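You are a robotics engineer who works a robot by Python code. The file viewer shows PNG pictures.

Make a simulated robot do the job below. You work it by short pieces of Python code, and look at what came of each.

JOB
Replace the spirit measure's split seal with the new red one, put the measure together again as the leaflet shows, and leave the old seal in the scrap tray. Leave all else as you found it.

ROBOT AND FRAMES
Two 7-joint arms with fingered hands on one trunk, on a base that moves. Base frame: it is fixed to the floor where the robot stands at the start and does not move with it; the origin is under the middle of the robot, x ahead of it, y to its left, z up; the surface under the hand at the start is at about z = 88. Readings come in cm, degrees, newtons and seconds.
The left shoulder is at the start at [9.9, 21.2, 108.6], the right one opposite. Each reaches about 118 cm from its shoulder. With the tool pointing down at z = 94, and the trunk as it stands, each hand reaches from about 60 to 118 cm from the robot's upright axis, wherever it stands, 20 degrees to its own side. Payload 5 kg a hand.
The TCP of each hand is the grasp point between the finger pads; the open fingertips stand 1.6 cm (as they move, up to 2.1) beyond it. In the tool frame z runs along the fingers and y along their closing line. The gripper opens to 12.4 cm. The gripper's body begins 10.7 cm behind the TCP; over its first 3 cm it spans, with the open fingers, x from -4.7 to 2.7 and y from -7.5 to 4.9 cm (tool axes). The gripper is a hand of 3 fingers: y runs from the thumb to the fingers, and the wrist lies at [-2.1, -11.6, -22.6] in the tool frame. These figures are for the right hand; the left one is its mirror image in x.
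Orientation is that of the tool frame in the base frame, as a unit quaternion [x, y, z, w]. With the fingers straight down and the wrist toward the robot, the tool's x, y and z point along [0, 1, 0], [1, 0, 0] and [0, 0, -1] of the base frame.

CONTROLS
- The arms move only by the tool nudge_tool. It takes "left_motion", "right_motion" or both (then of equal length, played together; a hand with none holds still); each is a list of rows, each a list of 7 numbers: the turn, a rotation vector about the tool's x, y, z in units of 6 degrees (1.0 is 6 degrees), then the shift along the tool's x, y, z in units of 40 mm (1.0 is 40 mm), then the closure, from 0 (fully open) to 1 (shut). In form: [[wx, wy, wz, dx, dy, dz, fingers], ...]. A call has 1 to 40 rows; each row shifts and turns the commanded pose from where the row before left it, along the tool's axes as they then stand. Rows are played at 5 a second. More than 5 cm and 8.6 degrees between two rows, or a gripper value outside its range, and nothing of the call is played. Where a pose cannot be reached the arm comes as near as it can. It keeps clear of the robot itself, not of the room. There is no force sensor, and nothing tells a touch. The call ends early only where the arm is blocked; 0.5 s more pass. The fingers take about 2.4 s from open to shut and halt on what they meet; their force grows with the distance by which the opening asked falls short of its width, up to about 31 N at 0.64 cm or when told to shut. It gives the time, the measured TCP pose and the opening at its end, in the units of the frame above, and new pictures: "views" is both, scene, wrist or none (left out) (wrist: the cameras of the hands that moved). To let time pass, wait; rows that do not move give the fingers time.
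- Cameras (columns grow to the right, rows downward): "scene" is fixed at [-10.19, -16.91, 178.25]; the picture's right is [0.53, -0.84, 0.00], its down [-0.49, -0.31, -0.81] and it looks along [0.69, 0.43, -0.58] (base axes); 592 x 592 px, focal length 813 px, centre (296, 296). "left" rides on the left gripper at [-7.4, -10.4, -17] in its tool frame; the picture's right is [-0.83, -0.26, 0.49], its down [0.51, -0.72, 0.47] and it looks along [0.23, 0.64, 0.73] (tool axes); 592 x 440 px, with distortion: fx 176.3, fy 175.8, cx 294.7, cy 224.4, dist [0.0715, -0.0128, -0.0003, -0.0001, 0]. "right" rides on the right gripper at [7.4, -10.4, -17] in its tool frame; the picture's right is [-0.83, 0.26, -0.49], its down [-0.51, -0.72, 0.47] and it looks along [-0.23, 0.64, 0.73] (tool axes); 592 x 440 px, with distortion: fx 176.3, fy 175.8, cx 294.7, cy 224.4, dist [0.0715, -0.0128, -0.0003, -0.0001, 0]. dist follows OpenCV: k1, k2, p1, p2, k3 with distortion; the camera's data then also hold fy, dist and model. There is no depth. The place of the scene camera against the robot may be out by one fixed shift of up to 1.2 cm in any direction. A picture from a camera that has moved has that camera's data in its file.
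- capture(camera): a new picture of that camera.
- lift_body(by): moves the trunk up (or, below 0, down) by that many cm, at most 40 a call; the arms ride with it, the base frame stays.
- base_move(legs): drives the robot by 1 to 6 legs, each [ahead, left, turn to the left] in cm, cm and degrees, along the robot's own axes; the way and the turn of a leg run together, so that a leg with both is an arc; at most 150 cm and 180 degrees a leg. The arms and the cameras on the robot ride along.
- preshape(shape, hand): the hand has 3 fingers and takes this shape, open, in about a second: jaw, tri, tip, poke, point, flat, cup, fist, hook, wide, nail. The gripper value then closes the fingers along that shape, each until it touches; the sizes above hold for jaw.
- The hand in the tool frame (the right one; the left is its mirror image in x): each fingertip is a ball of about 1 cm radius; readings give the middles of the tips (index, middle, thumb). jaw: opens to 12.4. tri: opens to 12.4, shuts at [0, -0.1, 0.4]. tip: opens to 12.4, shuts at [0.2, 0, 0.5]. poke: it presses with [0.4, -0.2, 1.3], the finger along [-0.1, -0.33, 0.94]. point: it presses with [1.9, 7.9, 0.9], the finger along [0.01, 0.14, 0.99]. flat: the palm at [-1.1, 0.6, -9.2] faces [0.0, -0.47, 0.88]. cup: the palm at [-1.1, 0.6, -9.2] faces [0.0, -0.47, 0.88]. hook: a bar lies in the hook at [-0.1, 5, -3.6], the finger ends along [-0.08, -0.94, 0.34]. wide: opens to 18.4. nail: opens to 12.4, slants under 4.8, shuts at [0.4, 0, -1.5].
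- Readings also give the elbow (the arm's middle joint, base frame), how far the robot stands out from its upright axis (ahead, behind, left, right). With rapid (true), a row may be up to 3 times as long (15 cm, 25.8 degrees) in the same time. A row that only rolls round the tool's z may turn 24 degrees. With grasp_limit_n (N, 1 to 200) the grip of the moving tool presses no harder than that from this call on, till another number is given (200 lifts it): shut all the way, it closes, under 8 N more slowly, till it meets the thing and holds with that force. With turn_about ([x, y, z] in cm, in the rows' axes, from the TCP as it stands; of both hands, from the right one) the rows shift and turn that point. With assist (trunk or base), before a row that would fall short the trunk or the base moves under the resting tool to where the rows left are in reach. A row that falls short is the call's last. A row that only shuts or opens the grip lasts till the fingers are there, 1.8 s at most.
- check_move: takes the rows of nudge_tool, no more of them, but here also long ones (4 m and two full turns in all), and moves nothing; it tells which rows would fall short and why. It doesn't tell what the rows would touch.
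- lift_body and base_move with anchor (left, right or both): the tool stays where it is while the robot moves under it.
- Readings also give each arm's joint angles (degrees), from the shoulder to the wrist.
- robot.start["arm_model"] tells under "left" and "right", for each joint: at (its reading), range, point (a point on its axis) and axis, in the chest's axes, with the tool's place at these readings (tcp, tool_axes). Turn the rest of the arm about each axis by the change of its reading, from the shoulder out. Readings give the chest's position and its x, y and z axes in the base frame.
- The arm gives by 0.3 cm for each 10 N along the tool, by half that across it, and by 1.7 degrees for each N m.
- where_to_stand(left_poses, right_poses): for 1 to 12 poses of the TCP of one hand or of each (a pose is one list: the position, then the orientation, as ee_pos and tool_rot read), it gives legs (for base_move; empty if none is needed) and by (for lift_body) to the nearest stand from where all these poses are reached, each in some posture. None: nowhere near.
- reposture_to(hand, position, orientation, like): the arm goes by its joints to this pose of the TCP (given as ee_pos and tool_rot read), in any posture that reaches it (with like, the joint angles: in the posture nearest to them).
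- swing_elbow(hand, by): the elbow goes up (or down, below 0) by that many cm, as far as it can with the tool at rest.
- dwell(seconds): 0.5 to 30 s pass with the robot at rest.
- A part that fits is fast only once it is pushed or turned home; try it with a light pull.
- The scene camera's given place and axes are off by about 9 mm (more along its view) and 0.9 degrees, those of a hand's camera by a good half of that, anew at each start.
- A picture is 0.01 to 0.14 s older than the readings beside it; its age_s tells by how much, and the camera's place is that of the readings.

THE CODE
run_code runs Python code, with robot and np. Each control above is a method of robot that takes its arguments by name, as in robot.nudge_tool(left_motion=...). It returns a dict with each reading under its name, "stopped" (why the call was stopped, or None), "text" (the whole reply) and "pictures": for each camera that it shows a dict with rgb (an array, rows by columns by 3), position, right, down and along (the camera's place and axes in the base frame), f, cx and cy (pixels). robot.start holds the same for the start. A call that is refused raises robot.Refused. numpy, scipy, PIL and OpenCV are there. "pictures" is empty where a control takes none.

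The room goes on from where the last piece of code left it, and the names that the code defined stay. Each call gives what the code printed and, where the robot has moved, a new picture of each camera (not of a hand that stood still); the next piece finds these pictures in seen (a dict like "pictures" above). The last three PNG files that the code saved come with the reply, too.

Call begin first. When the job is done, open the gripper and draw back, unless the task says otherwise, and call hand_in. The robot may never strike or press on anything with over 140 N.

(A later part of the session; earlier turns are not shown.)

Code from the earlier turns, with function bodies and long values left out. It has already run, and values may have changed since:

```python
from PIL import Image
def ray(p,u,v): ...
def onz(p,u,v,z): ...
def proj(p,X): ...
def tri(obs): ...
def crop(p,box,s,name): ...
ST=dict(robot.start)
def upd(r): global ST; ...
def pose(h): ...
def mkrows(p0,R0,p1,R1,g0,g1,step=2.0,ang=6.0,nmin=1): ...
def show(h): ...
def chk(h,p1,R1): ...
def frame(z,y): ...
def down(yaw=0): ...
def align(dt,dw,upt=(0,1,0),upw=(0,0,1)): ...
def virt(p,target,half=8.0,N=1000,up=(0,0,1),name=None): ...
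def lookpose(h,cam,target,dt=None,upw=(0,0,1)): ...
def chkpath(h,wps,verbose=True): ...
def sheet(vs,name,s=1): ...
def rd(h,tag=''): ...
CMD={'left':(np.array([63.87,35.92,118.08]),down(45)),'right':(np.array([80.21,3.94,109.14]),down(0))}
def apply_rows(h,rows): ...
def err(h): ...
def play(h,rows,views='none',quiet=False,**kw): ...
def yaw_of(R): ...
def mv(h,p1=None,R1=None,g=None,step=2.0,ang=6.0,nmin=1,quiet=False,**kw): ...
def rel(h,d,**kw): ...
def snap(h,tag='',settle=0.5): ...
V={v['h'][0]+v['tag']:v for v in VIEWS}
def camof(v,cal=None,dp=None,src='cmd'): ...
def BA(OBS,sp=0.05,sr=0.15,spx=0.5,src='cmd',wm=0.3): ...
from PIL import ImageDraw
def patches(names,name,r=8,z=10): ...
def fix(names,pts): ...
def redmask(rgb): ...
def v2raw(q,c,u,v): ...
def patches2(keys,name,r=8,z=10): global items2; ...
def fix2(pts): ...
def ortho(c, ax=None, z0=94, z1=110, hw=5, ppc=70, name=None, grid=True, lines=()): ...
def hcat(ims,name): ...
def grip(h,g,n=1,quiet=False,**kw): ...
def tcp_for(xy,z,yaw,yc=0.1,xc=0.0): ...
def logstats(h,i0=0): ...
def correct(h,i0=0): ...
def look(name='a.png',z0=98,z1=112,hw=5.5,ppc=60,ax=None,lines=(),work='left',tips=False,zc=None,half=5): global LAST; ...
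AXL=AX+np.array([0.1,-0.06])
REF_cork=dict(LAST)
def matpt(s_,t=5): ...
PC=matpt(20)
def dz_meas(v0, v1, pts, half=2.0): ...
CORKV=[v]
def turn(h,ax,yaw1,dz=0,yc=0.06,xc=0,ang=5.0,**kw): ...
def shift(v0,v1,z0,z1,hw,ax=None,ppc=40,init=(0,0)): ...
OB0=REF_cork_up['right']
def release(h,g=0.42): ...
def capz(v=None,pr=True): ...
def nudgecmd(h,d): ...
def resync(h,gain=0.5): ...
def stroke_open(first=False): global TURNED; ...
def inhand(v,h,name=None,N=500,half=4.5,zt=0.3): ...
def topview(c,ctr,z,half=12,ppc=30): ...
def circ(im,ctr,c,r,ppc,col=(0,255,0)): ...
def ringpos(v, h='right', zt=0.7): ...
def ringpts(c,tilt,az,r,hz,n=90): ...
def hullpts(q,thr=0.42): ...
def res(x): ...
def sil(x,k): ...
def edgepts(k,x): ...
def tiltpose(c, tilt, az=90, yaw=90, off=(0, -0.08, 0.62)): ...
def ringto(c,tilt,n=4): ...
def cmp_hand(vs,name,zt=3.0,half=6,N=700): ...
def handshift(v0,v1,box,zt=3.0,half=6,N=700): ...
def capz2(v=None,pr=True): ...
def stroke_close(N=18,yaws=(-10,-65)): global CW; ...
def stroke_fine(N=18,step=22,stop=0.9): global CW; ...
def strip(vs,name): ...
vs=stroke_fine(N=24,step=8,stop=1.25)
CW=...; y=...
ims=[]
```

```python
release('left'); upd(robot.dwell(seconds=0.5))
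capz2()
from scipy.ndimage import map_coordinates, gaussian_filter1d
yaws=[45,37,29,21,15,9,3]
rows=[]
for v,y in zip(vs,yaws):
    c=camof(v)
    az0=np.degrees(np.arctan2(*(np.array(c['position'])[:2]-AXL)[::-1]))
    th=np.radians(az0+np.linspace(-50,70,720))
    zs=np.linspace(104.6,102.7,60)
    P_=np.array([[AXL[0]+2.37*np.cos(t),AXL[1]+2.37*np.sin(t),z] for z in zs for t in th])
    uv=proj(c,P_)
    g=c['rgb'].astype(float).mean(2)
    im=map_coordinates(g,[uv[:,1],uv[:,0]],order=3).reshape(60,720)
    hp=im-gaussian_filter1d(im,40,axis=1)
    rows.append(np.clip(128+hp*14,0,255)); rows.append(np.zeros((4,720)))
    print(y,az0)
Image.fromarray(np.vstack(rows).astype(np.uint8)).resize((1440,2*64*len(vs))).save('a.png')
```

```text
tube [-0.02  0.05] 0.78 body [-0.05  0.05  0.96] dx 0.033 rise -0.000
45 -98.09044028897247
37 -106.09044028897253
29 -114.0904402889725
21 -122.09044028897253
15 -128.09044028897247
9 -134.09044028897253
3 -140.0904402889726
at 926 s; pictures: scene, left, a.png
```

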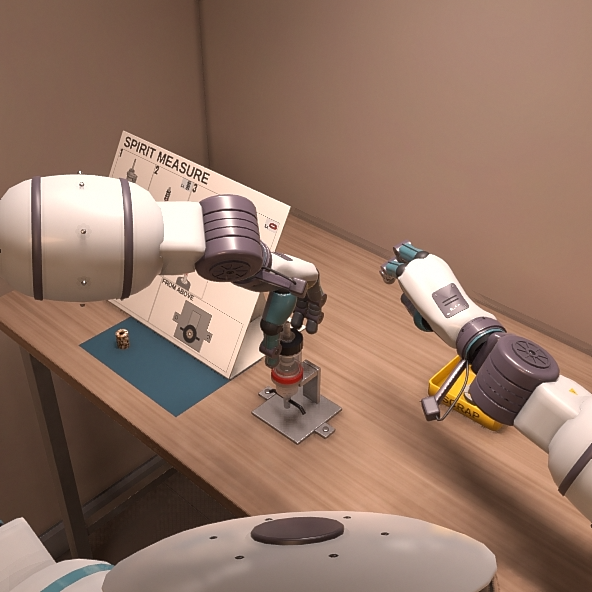

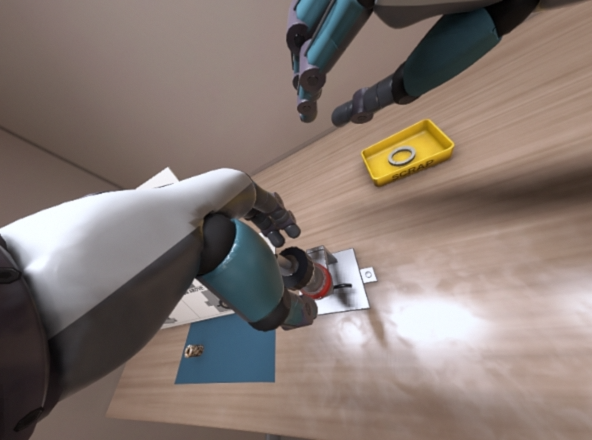

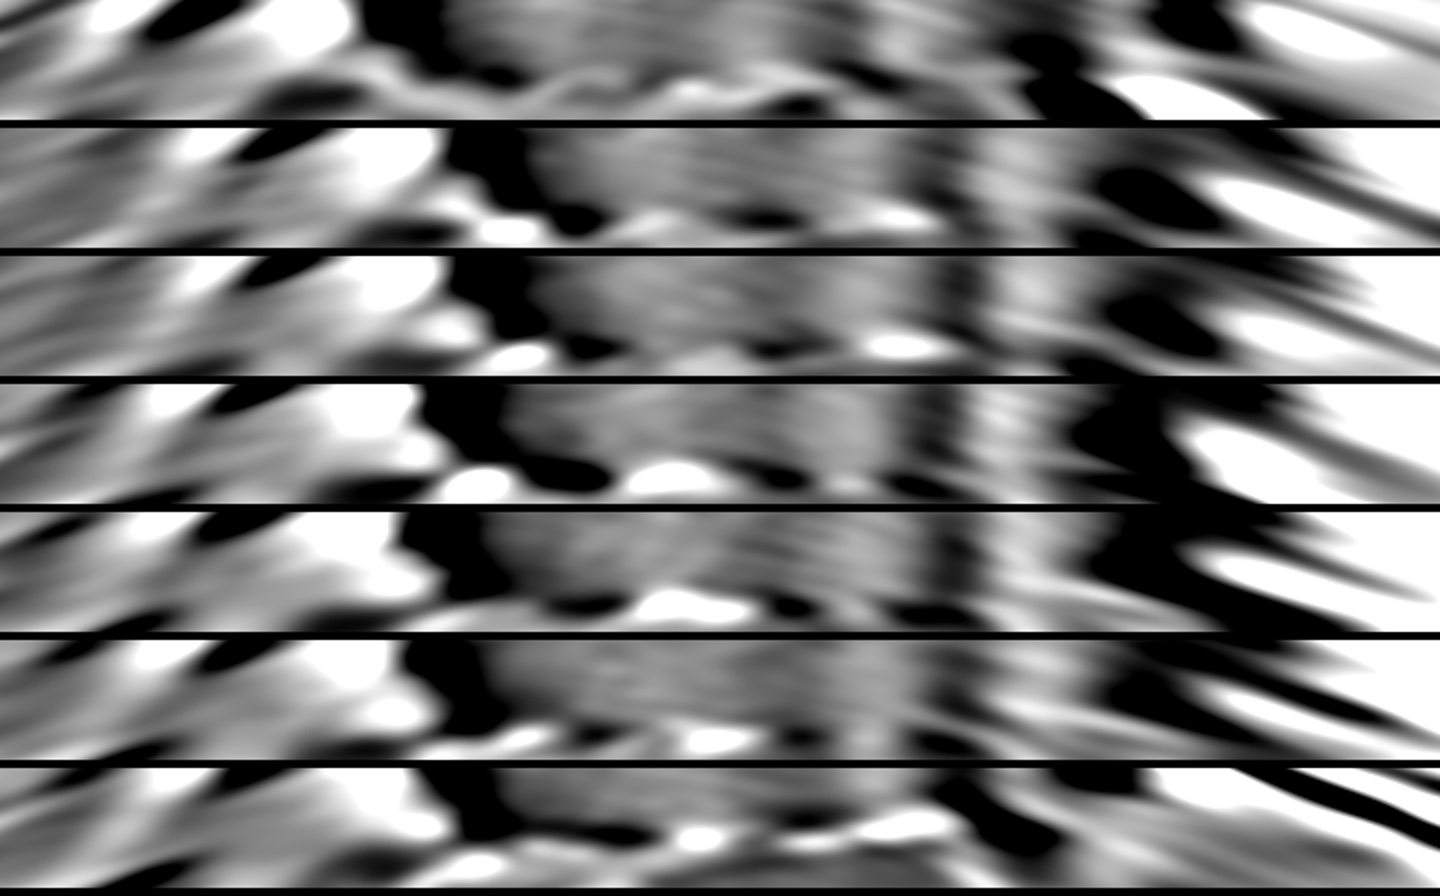

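```python
def knurl(vs,name='a.png'):
    rows=[]
    for v in vs:
        c=camof(v)
        az0=np.degrees(np.arctan2(*(np.array(c['position'])[:2]-AXL)[::-1]))
        th=np.radians(az0+np.linspace(-20,50,420))
        zs=np.linspace(104.9,102.7,50)
        P_=np.array([[AXL[0]+2.37*np.cos(t),AXL[1]+2.37*np.sin(t),z] for z in zs for t in th])
        uv=proj(c,P_)
        g=c['rgb'].astype(float).mean(2)
        im=map_coordinates(g,[uv[:,1],uv[:,0]],order=3).reshape(50,420)
        hp=im-gaussian_filter1d(im,40,axis=1)
        rows.append(np.clip(128+hp*14,0,255)); rows.append(np.zeros((3,420)))
    Image.fromarray(np.vstack(rows).astype(np.uint8)).resize((840,2*53*len(vs))).save(name)
resync('left',0.5)
z=104.1
turn('left',AXL,45,dz=z-CMD['left'][0][2],yc=-0.08,ang=8,quiet=True); resync('left',0.3)
mv('left',*tcp_for(AXL,z,45,-0.08),quiet=True)
grip('left',0.56,1,quiet=True); grip('left',1.0,1,grasp_limit_n=31,quiet=True); upd(robot.dwell(seconds=0.5))
print('start',err('left'),ST['left_fingertips'])
y=45;vs2=[snap('left',settle=0)]
for k in range(7):
    y-=5; turn('left',AXL,y,dz=0,yc=-0.08,ang=2.5,quiet=True); CW+=5
    vs2.append(snap('left')); e=err('left')
    print(CW,'yaw',y,'err',*e,ST['left_fingertips'],ST['left_gripper_width'])
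    if e[1][2]>2.2: break
knurl(vs2)
```

```text
resync [ 0.03 -0.3  -0.08]
resync [-0.07  0.11  0.1 ]
start (array([ 0.02, -0.09, -0.13]), array([0.09, 0.21, 0.08])) [[-1.19, 2.51, 0.5], [1.24, 2.77, 0.45], [0.02, -3.14, 0.31]]
1522 yaw 40 err [ 0.1   0.18 -0.02] [0.   0.   0.46] [[-1.19, 2.51, 0.5], [1.33, 2.66, 0.53], [-0.16, -3.1, 0.38]] 3.37
1527 yaw 35 err [ 0.08  0.21 -0.01] [0.05 0.1  1.25] [[-1.19, 2.51, 0.5], [1.33, 2.66, 0.53], [-0.39, -3.07, 0.42]] 3.29
1532 yaw 30 err [ 0.09  0.18 -0.01] [ 0.26 -0.02  2.  ] [[-1.19, 2.51, 0.5], [1.29, 2.57, 0.51], [-0.36, -3.06, 0.37]] 3.28
1537 yaw 25 err [ 0.02 -0.01 -0.03] [ 0.19 -0.12  1.91] [[-1.19, 2.51, 0.5], [1.28, 2.62, 0.52], [-0.27, -3.13, 0.45]] 3.27
1542 yaw 20 err [-0.01 -0.01 -0.04] [0.23 0.12 1.92] [[-1.26, 2.52, 0.57], [1.28, 2.62, 0.52], [-0.46, -3.07, 0.43]] 3.31
1547 yaw 15 err [ 0.13 -0.14  0.  ] [0.23 0.11 1.58] [[-1.48, 2.27, 0.54], [1.28, 2.62, 0.52], [-0.46, -3.07, 0.43]] 3.25
1552 yaw 10 err [ 0.1  -0.13  0.01] [0.24 0.1  1.93] [[-1.48, 2.27, 0.54], [1.28, 2.62, 0.52], [-0.51, -3.07, 0.4]] 3.25
at 941 s; pictures: scene, left, a.png
```

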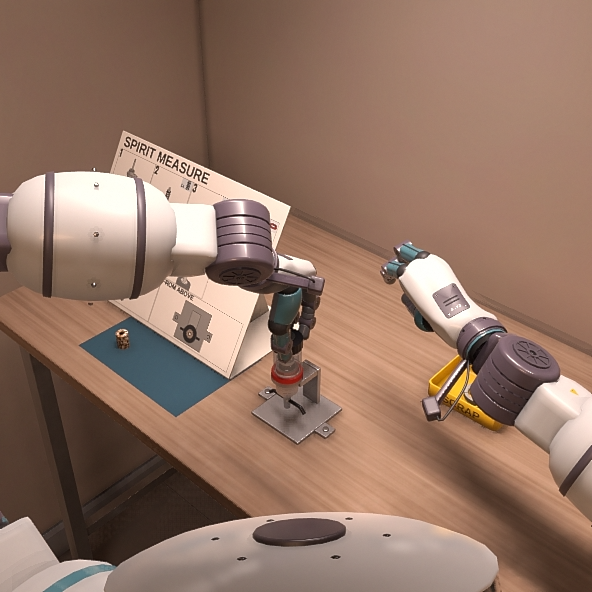

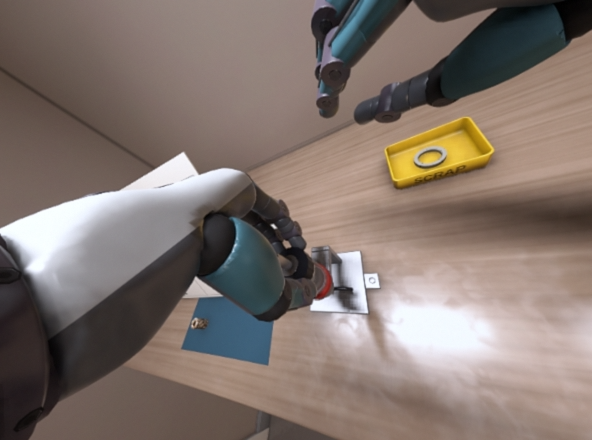

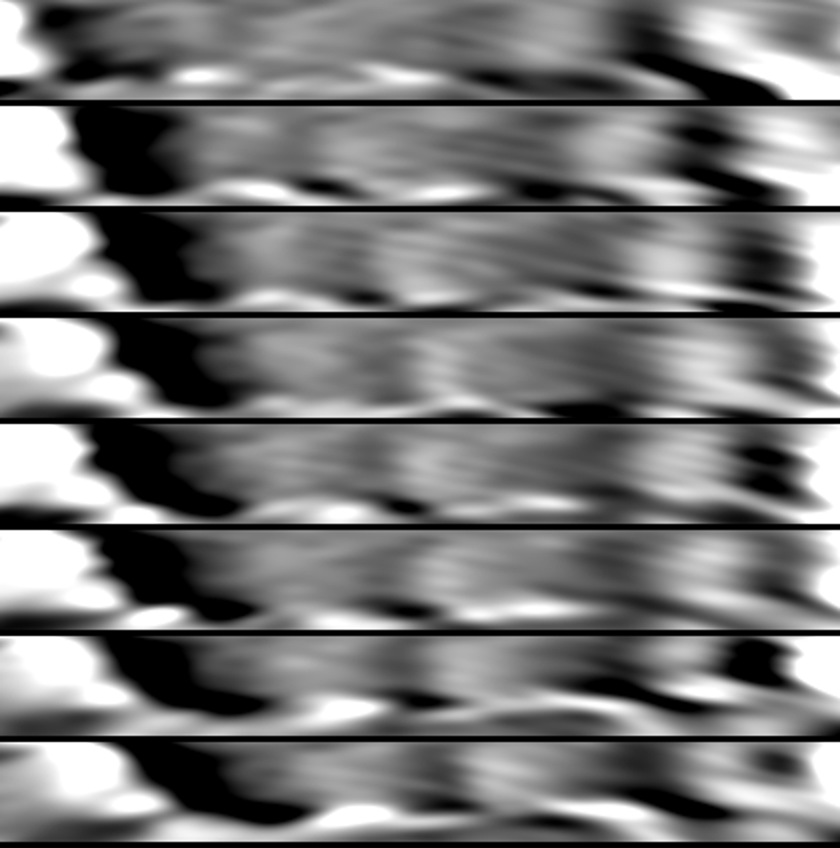

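```python
release('left'); upd(robot.dwell(seconds=0.5))
resync('left',0.5)
turn('left',AXL,-35,dz=0.5,yc=0.1,ang=8,quiet=True)
mv('left',*tcp_for(AXL,114,-35,0.15),quiet=True)
upd(robot.dwell(seconds=0.5))
print(err('left'))
v=snap('right');capz2(v)
i0=ortho(camof(OB0),AXL,89,110,5,40)
i1=ortho(camof(v),AXL,89,110,5,40)
hcat([i0,i1],'a.png')
```

```text
resync [-0.04  0.21 -0.04]
(array([ 0.06,  0.01, -0.05]), array([ 0.11, -0.2 ,  0.28]))
tube [-0.03  0.  ] 0.95 body [-0.05  0.05  0.97] dx 0.017 rise -0.050
at 949 s; pictures: scene, left, a.png
```

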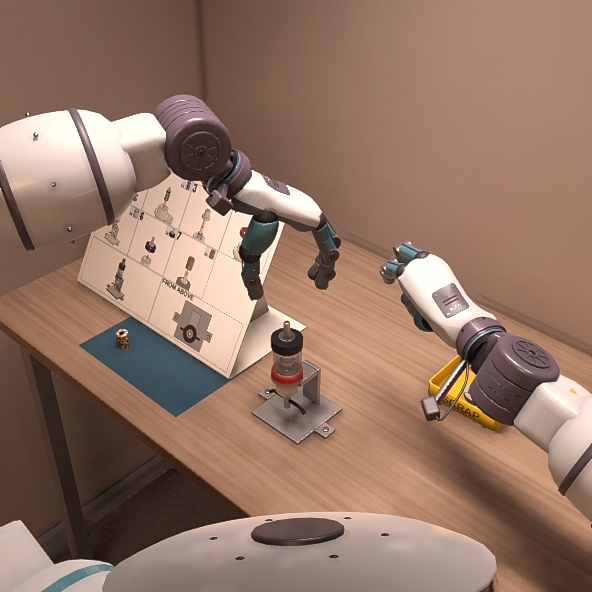

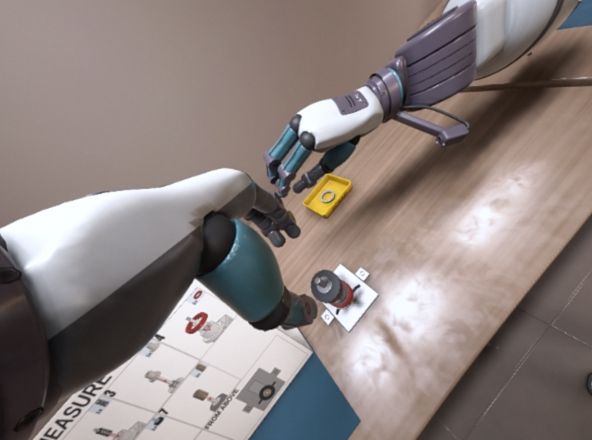

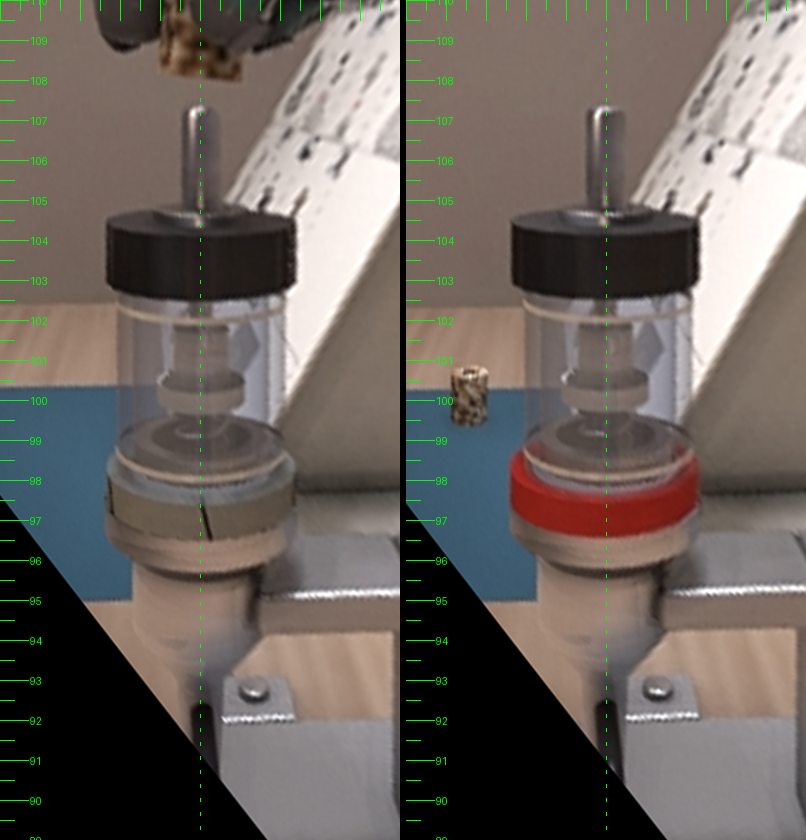

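```python
print(PC)
mv('left',*tcp_for(PC,112,-35,0.15),g=0.6,step=3,quiet=True)
mv('left',*tcp_for(PC,95,-35,0.15),step=2.5,quiet=True)
upd(robot.dwell(seconds=0.5)); print(err('left'),ST['left_gripper_width'])
vA=snap('left')
def corkview(v,xy,z0=87.9,half=3.0,N=600):
    q=virt(camof(v),np.r_[xy,z0+1.5],half,N)
    im=Image.fromarray(q['rgb']);d=ImageDraw.Draw(im);t=np.linspace(0,2*np.pi,60)
    for r_,z_ in[(1.05,z0),(1.05,z0+2.95),(0.48,z0+2.95)]:
        for u_,v_ in proj(q,np.c_[xy[0]+r_*np.cos(t),xy[1]+r_*np.sin(t),np.full(60,z_)]): d.ellipse([u_-1,v_-1,u_+1,v_+1],fill=(0,255,255))
    return im,q
im,q=corkview(vA,np.array(PC[:2])); 
vR=snap('right')
i1=ortho(camof(vR),np.array(PC[:2]),86,98,5,50,lines=[(1.05,87.9),(1.05,90.85)])
hcat([im,i1],'a.png')
```

```text
[67.   66.22]
(array([-0.06, -0.26,  0.13]), array([ 0.15, -0.05,  0.18])) 4.81
at 955 s; pictures: scene, left, a.png
```

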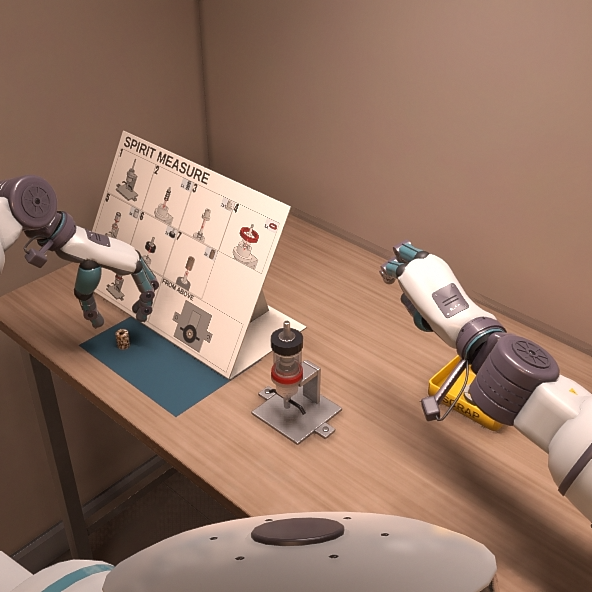

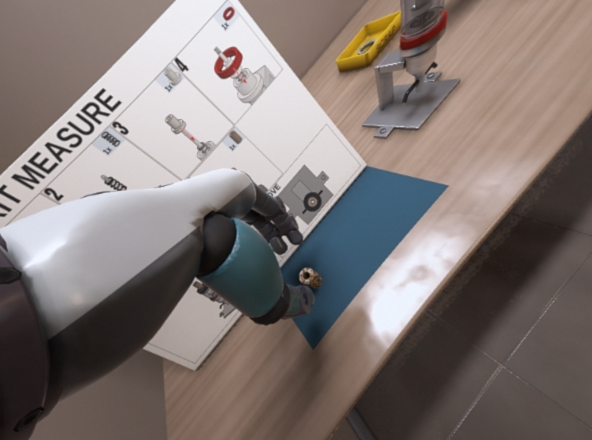

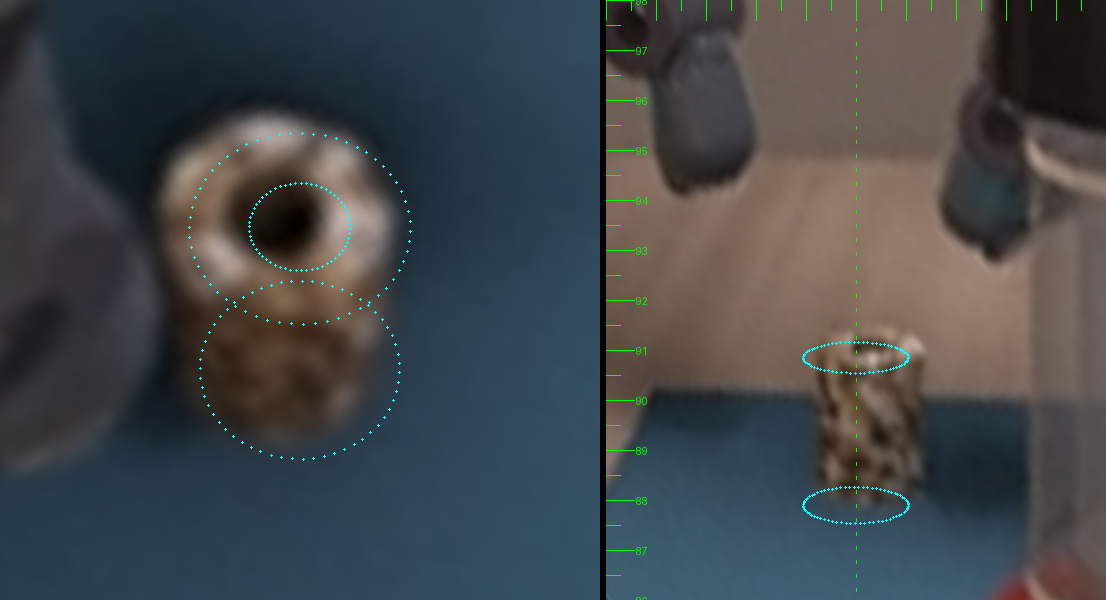

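```python
PC2=np.array(PC[:2])+[0.2,0.22]
mv('left',*tcp_for(PC2,92.5,-35,0.15),step=1.0,quiet=True)
mv('left',*tcp_for(PC2,90.75,-35,0.15),step=0.6,quiet=True)
upd(robot.dwell(seconds=0.5)); print(err('left'),ST['left_gripper_width'],ST['left_fingertips'])
vA=snap('left')
im,q=corkview(vA,PC2); 
vR=snap('right')
i1=ortho(camof(vR),PC2,86,98,5,50,lines=[(1.05,87.9),(1.05,90.85)])
hcat([im,i1],'a.png')
```

```text
(array([-0.04, -0.14, -0.11]), array([ 0.15, -0.05,  0.18])) 4.81 [[-1.15, 3.5, 0.47], [1.19, 3.34, 0.39], [-0.03, -3.61, 0.4]]
at 959 s; pictures: scene, left, a.png
```

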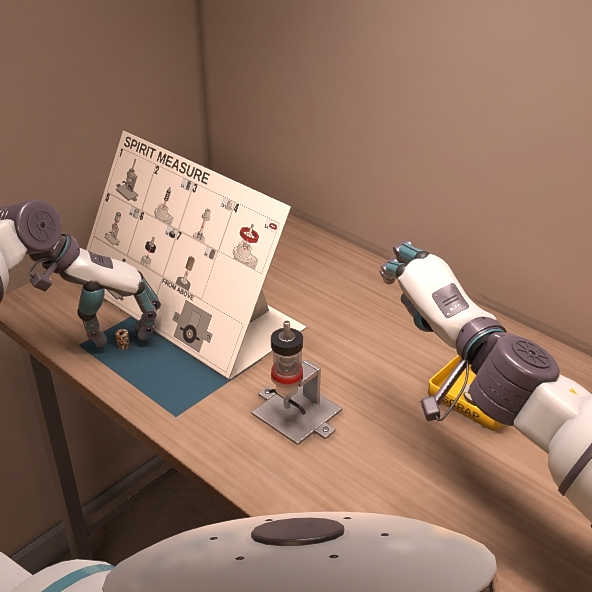

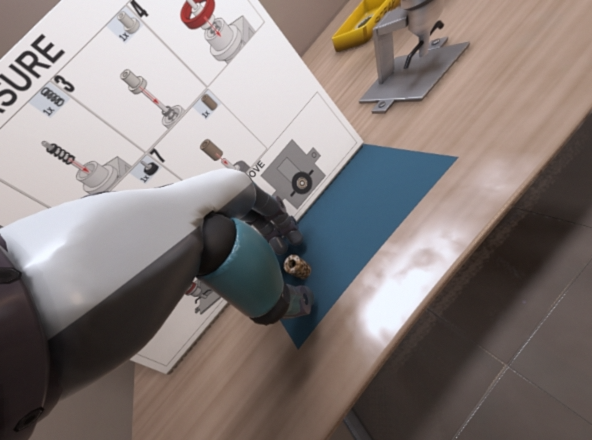

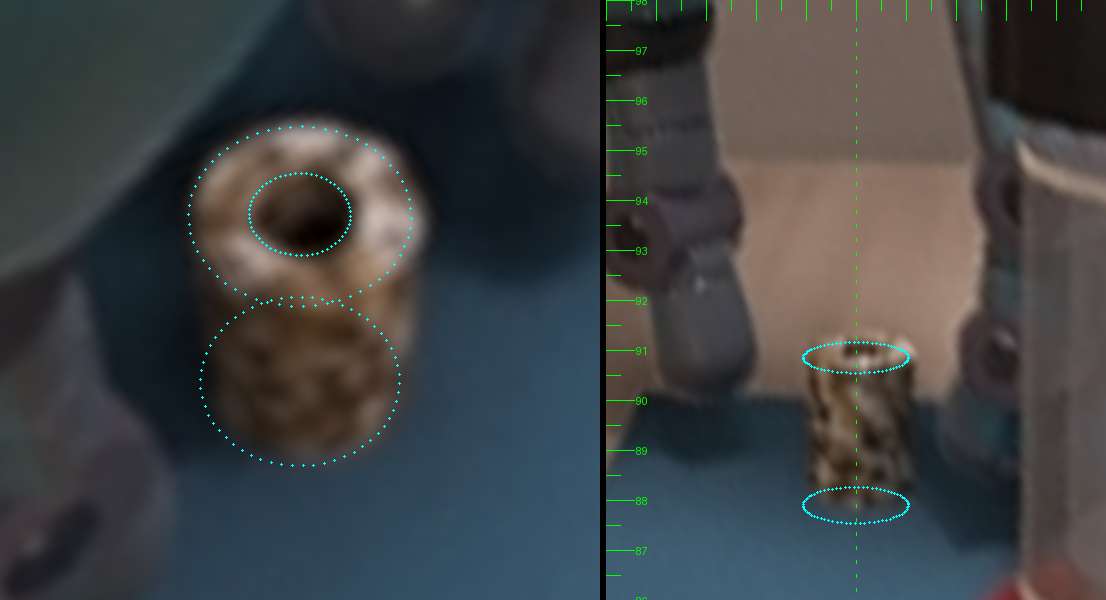

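```python
grip('left',0.7,1,quiet=True,grasp_limit_n=6); grip('left',0.77,1)
grip('left',1.0,1,grasp_limit_n=6); upd(robot.dwell(seconds=0.5)); print(ST['left_gripper_width'],ST['left_fingertips'])
vB=snap('left'); im0,q=corkview(vB,PC2)
grip('left',1.0,1,grasp_limit_n=15); upd(robot.dwell(seconds=0.5)); print(ST['left_gripper_width'],ST['left_fingertips'])
rel('left',[0,0,1.5],step=0.5)
vA=snap('left')
im,q=corkview(vA,PC2,z0=89.4)
vR=snap('right')
i1=ortho(camof(vR),PC2,86,98,5,50,lines=[(1.05,89.4),(1.05,92.35)])
hcat([im0,im,i1],'a.png')
```

```text
left g 0.77 w 2.72 tips [[-1.26, 2.32, 0.41], [1.26, 2.27, 0.39], [0.08, -2.33, 0.36]] err [-0.04 -0.14 -0.11] [ 0.15 -0.05  0.18]
left g 1.0 w 1.3 tips [[-1.17, 1.57, 0.46], [1.2, 1.53, 0.5], [-0.12, -1.78, 0.28]] err [-0.04 -0.14 -0.11] [ 0.15 -0.05  0.18]
1.3 [[-1.29, 1.43, 0.52], [1.2, 1.53, 0.5], [-0.12, -1.78, 0.28]]
left g 1.0 w 1.14 tips [[-1.26, 1.23, 0.38], [1.28, 1.53, 0.62], [-0.09, -1.57, 0.36]] err [-0.04 -0.14 -0.11] [ 0.15 -0.05  0.18]
1.03 [[-1.17, 1.14, 0.39], [1.28, 1.53, 0.62], [-0.09, -1.57, 0.36]]
left cmd [67.08 66.53 92.25] yaw -35.0 err [-0.02 -0.22 -0.05] [ 0.15 -0.05  0.18] w 1.03
at 967 s; pictures: scene, left, a.png
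```

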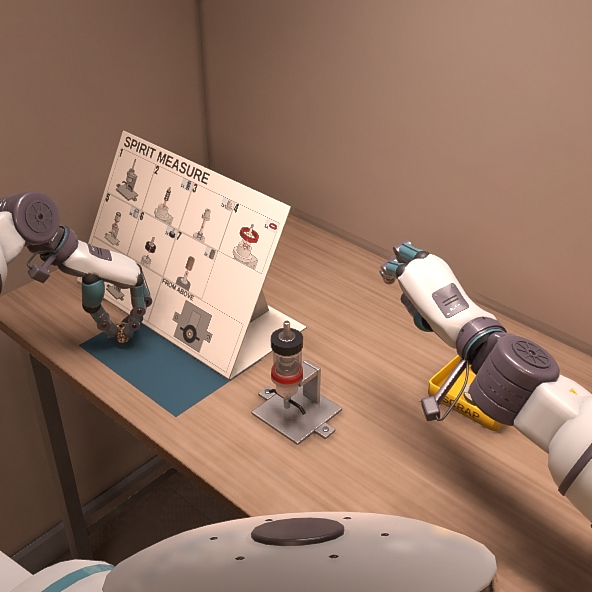

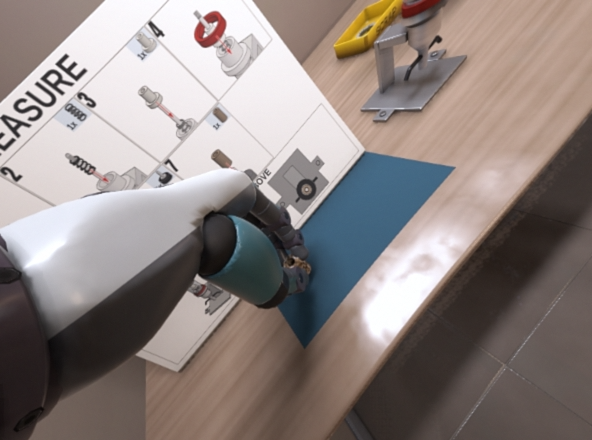

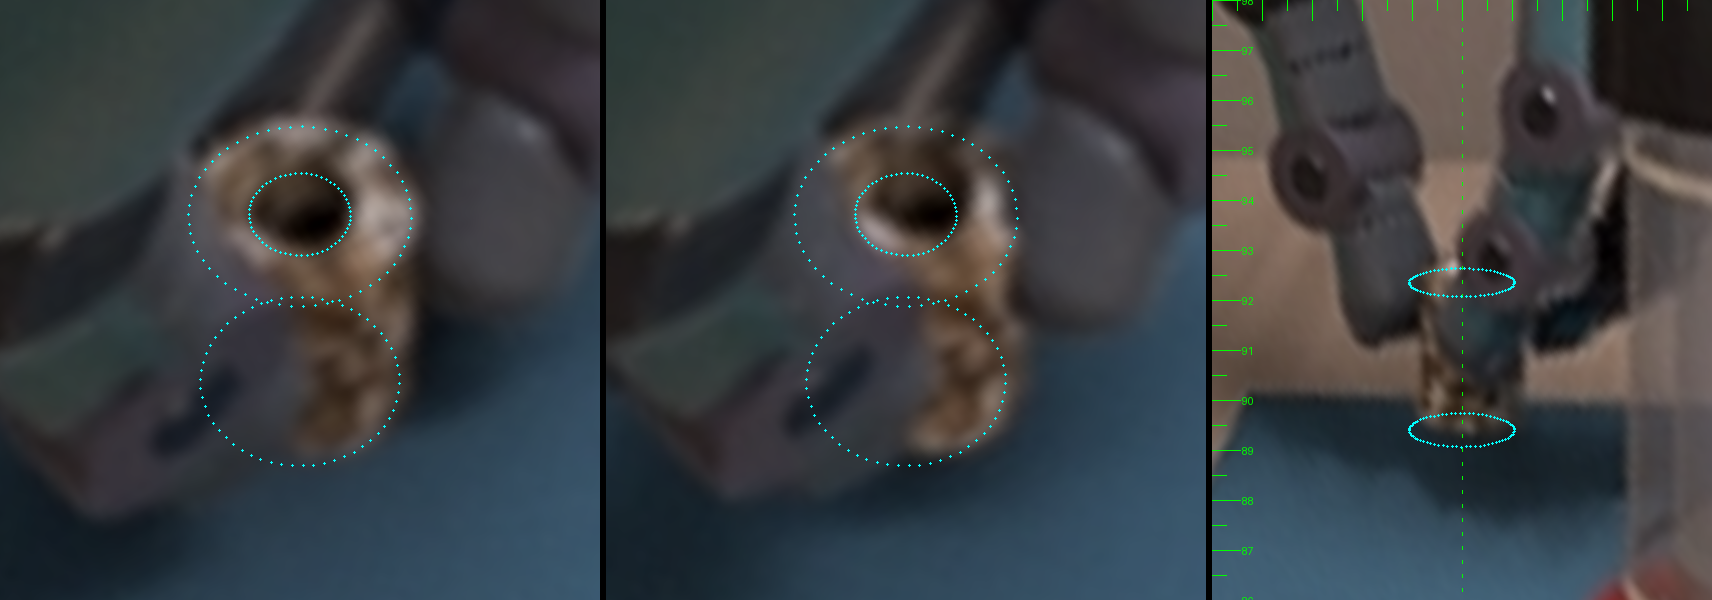

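```python
mv('left',*tcp_for(PC2,114,-35,0.15),step=2.0,quiet=True)
mv('left',*tcp_for(AXL,114,-35,0.25),step=2.0,quiet=True)
mv('left',*tcp_for(AXL,111,-35,0.25),step=1.0,quiet=True)
upd(robot.dwell(seconds=0.6)); print(err('left'),ST['left_gripper_width'],ST['left_fingertips'])
look('a.png',z0=103,z1=113,hw=4,ppc=75,ax=AXL,lines=[(0.47,107.0),(1.05,108.2),(1.05,111.15)],zc=108,half=4.5)
```

```text
(array([ 0.09, -0.1 , -0.21]), array([ 0.15, -0.05,  0.18])) 0.94 [[-1.13, 1.11, 0.45], [1.25, 1.44, 0.48], [0.06, -1.61, 0.27]]
at 976 s; pictures: scene, left, a.png
```

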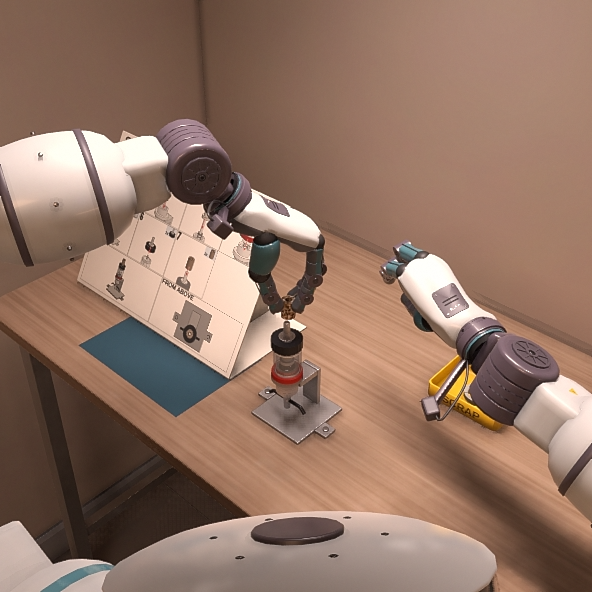

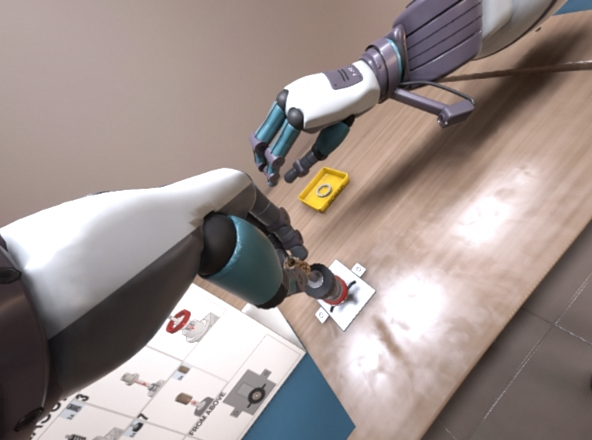

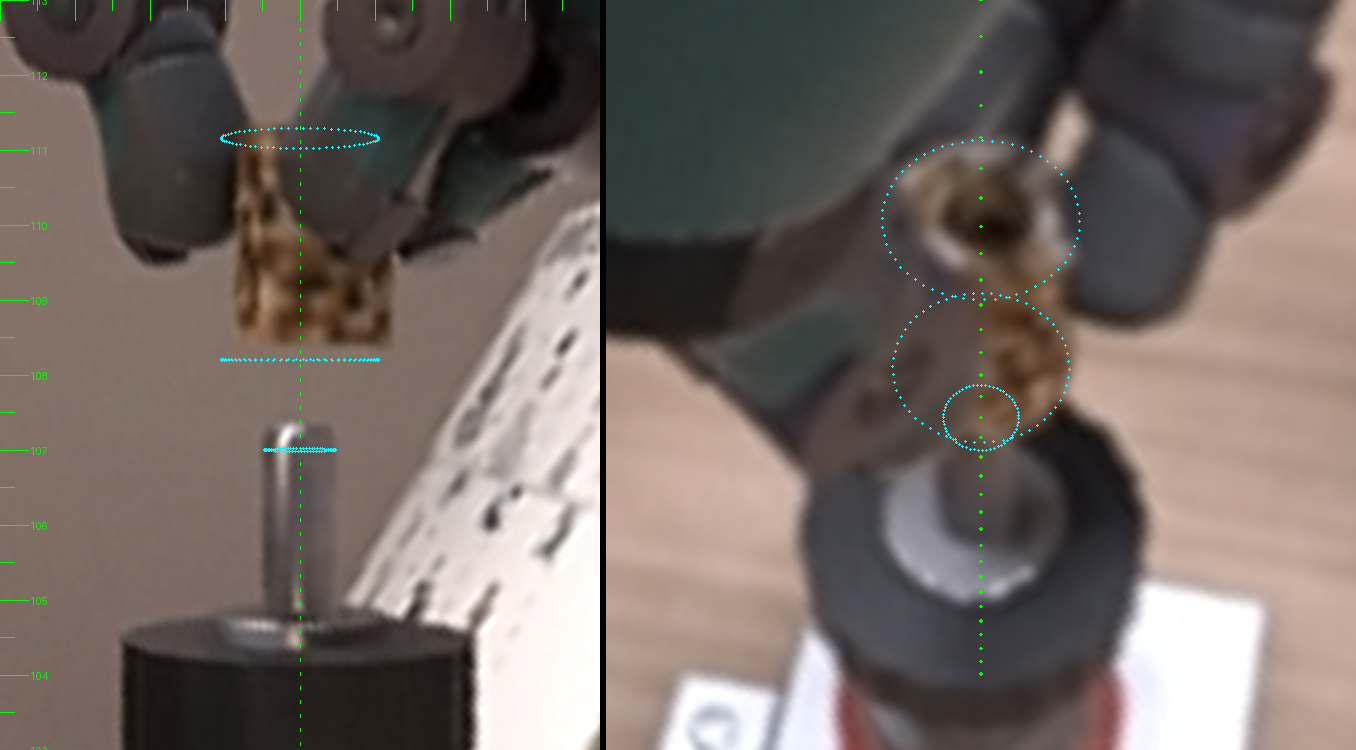

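```python
rel('left',[-0.165,0.13,-0.8],step=0.4)
upd(robot.dwell(seconds=0.6)); print(err('left'),ST['left_gripper_width'],ST['left_fingertips'])
look('a.png',z0=103,z1=113,hw=4,ppc=75,ax=AXL,lines=[(1.05,107.6),(1.05,110.55)],zc=108,half=4.5)
s=robot.capture(camera='scene')['pictures']['scene']
q=virt(s,np.r_[AXL,108],5,600);Image.fromarray(q['rgb']).save('b.png')
```

```text
left cmd [ 66.78  32.74 110.2 ] yaw -35.0 err [ 0.21 -0.07 -0.06] [ 0.15 -0.05  0.18] w 0.94
(array([ 0.19, -0.05, -0.05]), array([ 0.15, -0.05,  0.18])) 0.94 [[-1.13, 1.11, 0.45], [1.25, 1.44, 0.48], [0.06, -1.61, 0.27]]
at 978 s; pictures: scene, left, a.png, b.png
```

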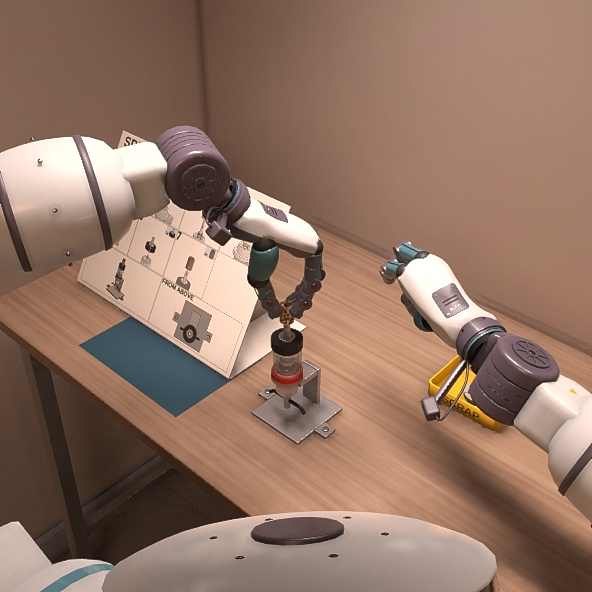

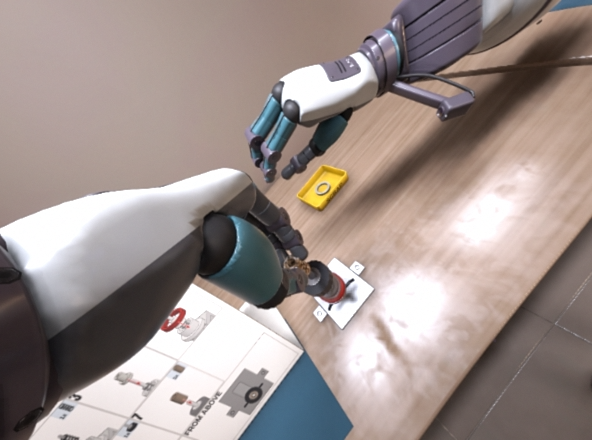

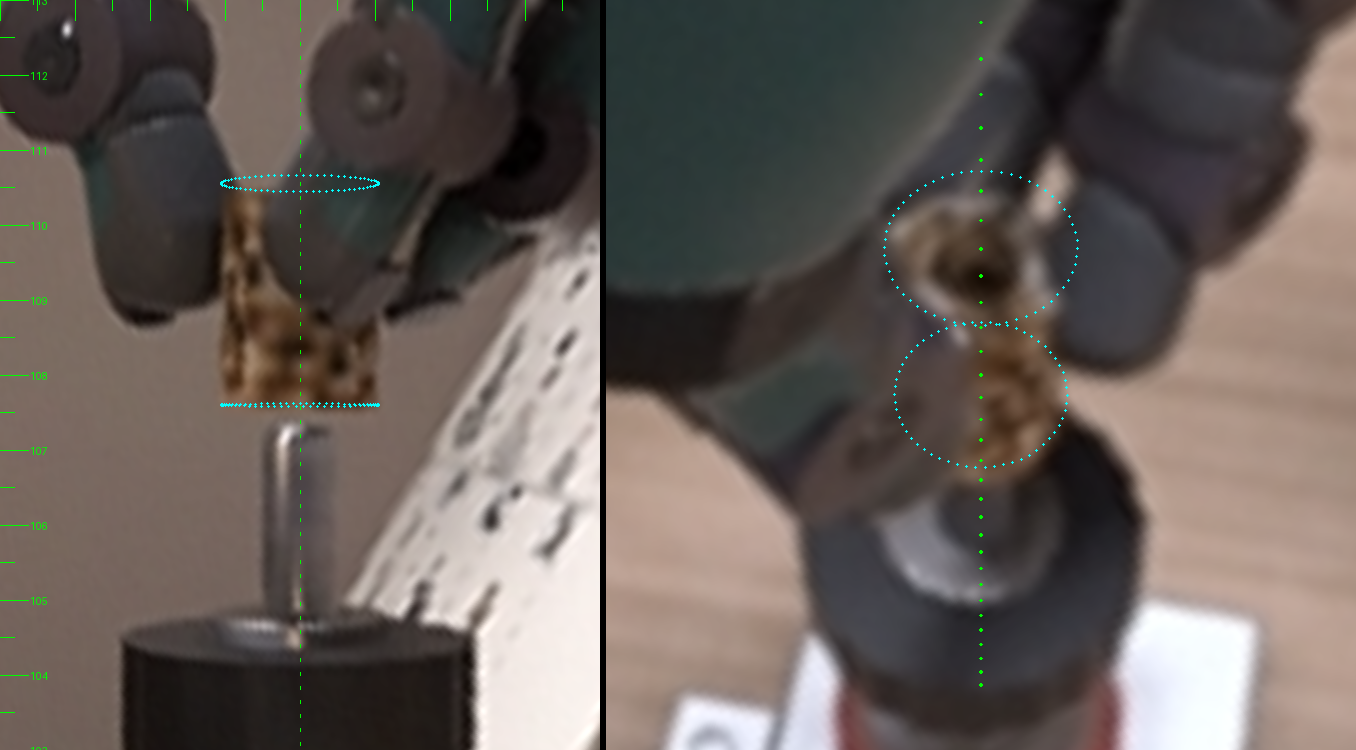

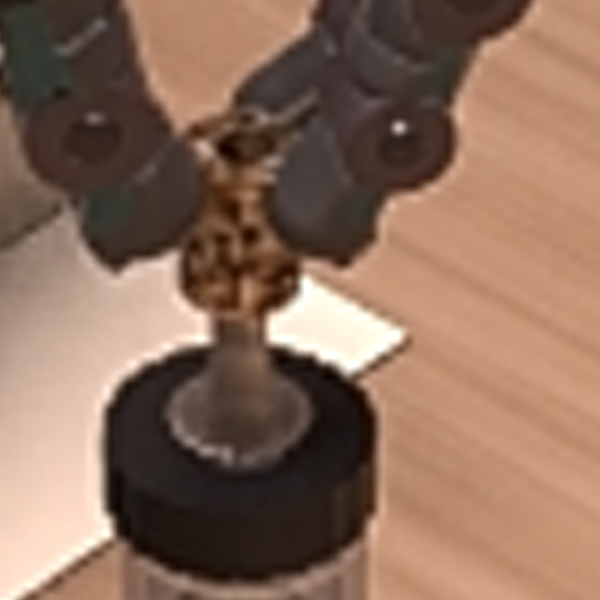

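```python
ims=[]
for k in range(3):
    rel('left',[0,0,-0.35],step=0.18)
    v=snap('right')
    zb=107.55-0.35*(k+1)
    ims.append(ortho(camof(v),AXL,103,111.5,3,75,lines=[(1.05,zb)]))
    print(ST['left_fingertips'])
hcat(ims,'a.png')
```

```text
left cmd [ 66.78  32.74 109.85] yaw -35.0 err [ 0.19 -0.02 -0.04] [ 0.15 -0.05  0.18] w 0.94
[[-1.13, 1.11, 0.45], [1.25, 1.44, 0.48], [0.06, -1.61, 0.27]]
left cmd [ 66.78  32.74 109.5 ] yaw -35.0 err [ 0.13 -0.19  0.03] [ 0.15 -0.05  0.18] w 0.95
[[-1.13, 1.11, 0.45], [1.2, 1.36, 0.43], [0.06, -1.61, 0.27]]
left cmd [ 66.78  32.74 109.15] yaw -35.0 err [ 0.02 -0.23  0.05] [ 0.15 -0.05  0.18] w 0.95
[[-1.13, 1.11, 0.45], [1.2, 1.36, 0.43], [0.06, -1.61, 0.27]]
at 982 s; pictures: scene, left, a.png
```

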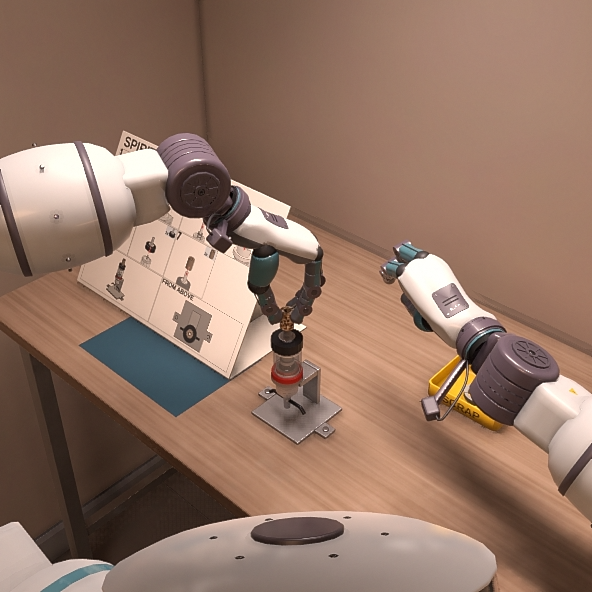

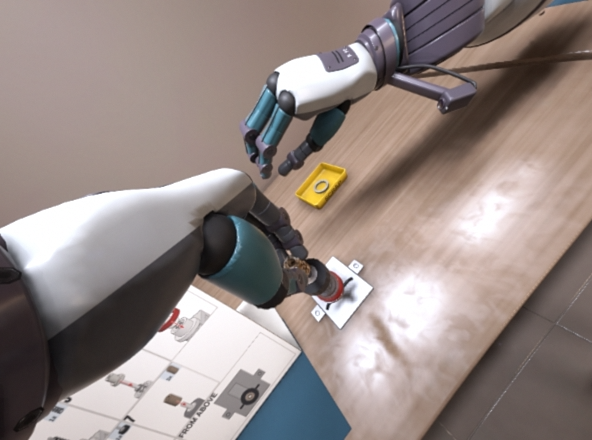

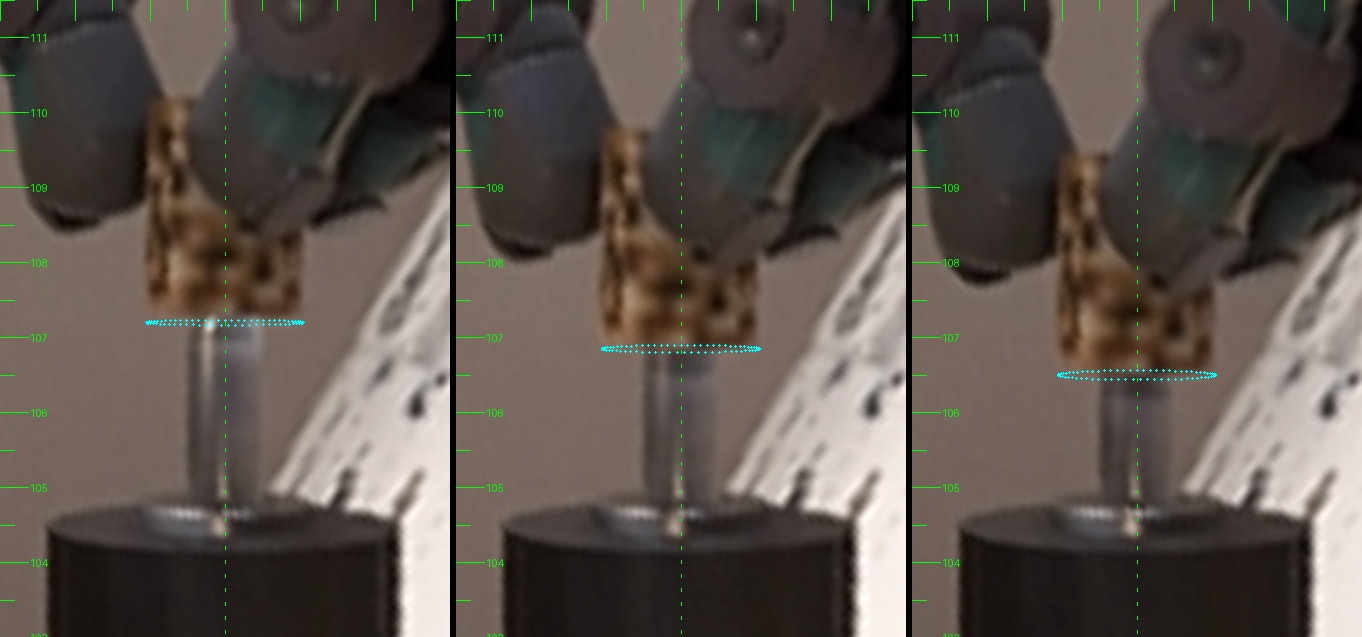

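```python
ims=[]
zb=106.5
for dz in (0.7,0.6,0.4,0.3):
    rel('left',[0,0,-dz],step=0.2)
    v=snap('right'); zb-=dz
    ims.append(ortho(camof(v),AXL,103,110.5,2.6,75,lines=[(1.05,zb),(1.05,zb+2.95)]))
    print(ST['left_fingertips'])
hcat(ims,'a.png')
print(type(REF_cork),type(V['ro2']),CORKV if not isinstance(CORKV,dict) else list(CORKV))
```

```text
left cmd [ 66.78  32.74 108.45] yaw -35.0 err [ 0.17 -0.17 -0.01] [ 0.15 -0.05  0.18] w 1.02
[[-1.29, 1.12, 0.33], [1.34, 1.48, 0.4], [0.06, -1.61, 0.27]]
left cmd [ 66.78  32.74 107.85] yaw -35.0 err [-0.   -0.1   0.13] [ 0.15 -0.05  0.18] w 1.09
[[-1.21, 1.13, 0.43], [1.33, 1.45, 0.39], [-0.07, -1.52, 0.26]]
left cmd [ 66.78  32.74 107.45] yaw -35.0 err [ 0.1  -0.07  0.13] [ 0.15 -0.05  0.18] w 1.02
[[-1.23, 1.12, 0.46], [1.33, 1.45, 0.39], [0.0, -1.63, 0.32]]
left cmd [ 66.78  32.74 107.15] yaw -35.0 err [ 0.02 -0.15  0.06] [ 0.11 -0.2   0.18] w 1.01
[[-1.24, 1.08, 0.43], [1.33, 1.45, 0.39], [0.0, -1.63, 0.32]]
<class 'dict'> <class 'dict'> [{'position': array([ 54.29,  66.14, 113.18]), 'right': array([-0.69, -0.53, -0.49]), 'down': array([-0.3 ,  0.83, -0.47]), 'along': array([ 0.66, -0.17, -0.73]), 'f': 176.3, 'cx': 294.7, 'cy': 224.4, 'fy': 175.8, 'dist': array([ 0.07, -0.01, -0.  , -0.  ,  0.  ]), 'model': 'radial', 'age_s': 0.019, 'rgb': array([[[146, 126, 122],
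        [143, 125, 121],
        [144, 127, 122],
        ...,
        [185, 158, 142],
        [185, 159, 142],
        [184, 158, 141]],

       [[146, 127, 123],
        [143, 125, 121],
        [144, 127, 122],
        ...,
        [186, 159, 143],
        [185, 158, 142],
        [184, 158, 141]],

       [[145, 126, 121],
        [144, 126, 121],
        [145, 128, 122],
        ...,
        [185, 158, 142],
        [184, 157, 141],
        [184, 157, 141]],

       ...,

       [[ 32,  25,  25],
        [ 32,  25,  24],
        [ 33,  26,  25],
        ...,
        [ 95,  83,  79],
        [ 95,  83,  78],
        [ 95,  83,  79]],

       [[ 32,  24,  24],
        [ 35,  27,  27],
        [ 36,  28,  28],
        ...,
        [ 95,  83,  79],
        [ 95,  84,  79],
        [ 95,  83,  79]],

       [[ 32,  26,  24],
        [ 33,  26,  25],
        [ 35,  27,  27],
        ...,
        [ 95,  83,  79],
        [ 94,  82,  77],
        [ 97,  84,  80]]], shape=(440, 592, 3), dtype=uint8), 'h': 'left', 'tag': '', 'tcp': {'left': (array([66.77, 66.29, 96.04]), Rotation.from_matrix(array([[ 0.57,  0.82, -0.  ],
                            [ 0.82, -0.57,  0.  ],
                            [ 0.  , -0.  , -1.  ]]))), 'right': (array([ 79.53,  20.9 , 110.48]), Rotation.from_matrix(array([[-0.77,  0.12,  0.63],
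                            [ 0.57,  0.57,  0.59],
                            [-0.29,  0.81, -0.51]])))}, 'cmd': {'left': (array([66.88, 66.31, 96.1 ]), Rotation.from_matrix(array([[ 0.57,  0.82,  0.  ],
                            [ 0.82, -0.57,  0.  ],
                            [ 0.  ,  0.  , -1.  ]]))), 'right': (array([ 79.72,  20.7 , 110.62]), Rotation.from_matrix(array([[-0.77,  0.12,  0.63],
                            [ 0.57,  0.57,  0.59],
                            [-0.29,  0.81, -0.51]])))}, 'tips': {'left': [[-1.24, 3.4, 0.41], [1.26, 3.39, 0.35], [0.09, -3.47, 0.32]], 'right': [[0.85, 1.87, 0.45], [-1.48, 1.85, 0.47], [-0.03, -2.01, 0.29]]}}]
at 987 s; pictures: scene, left, a.png
```

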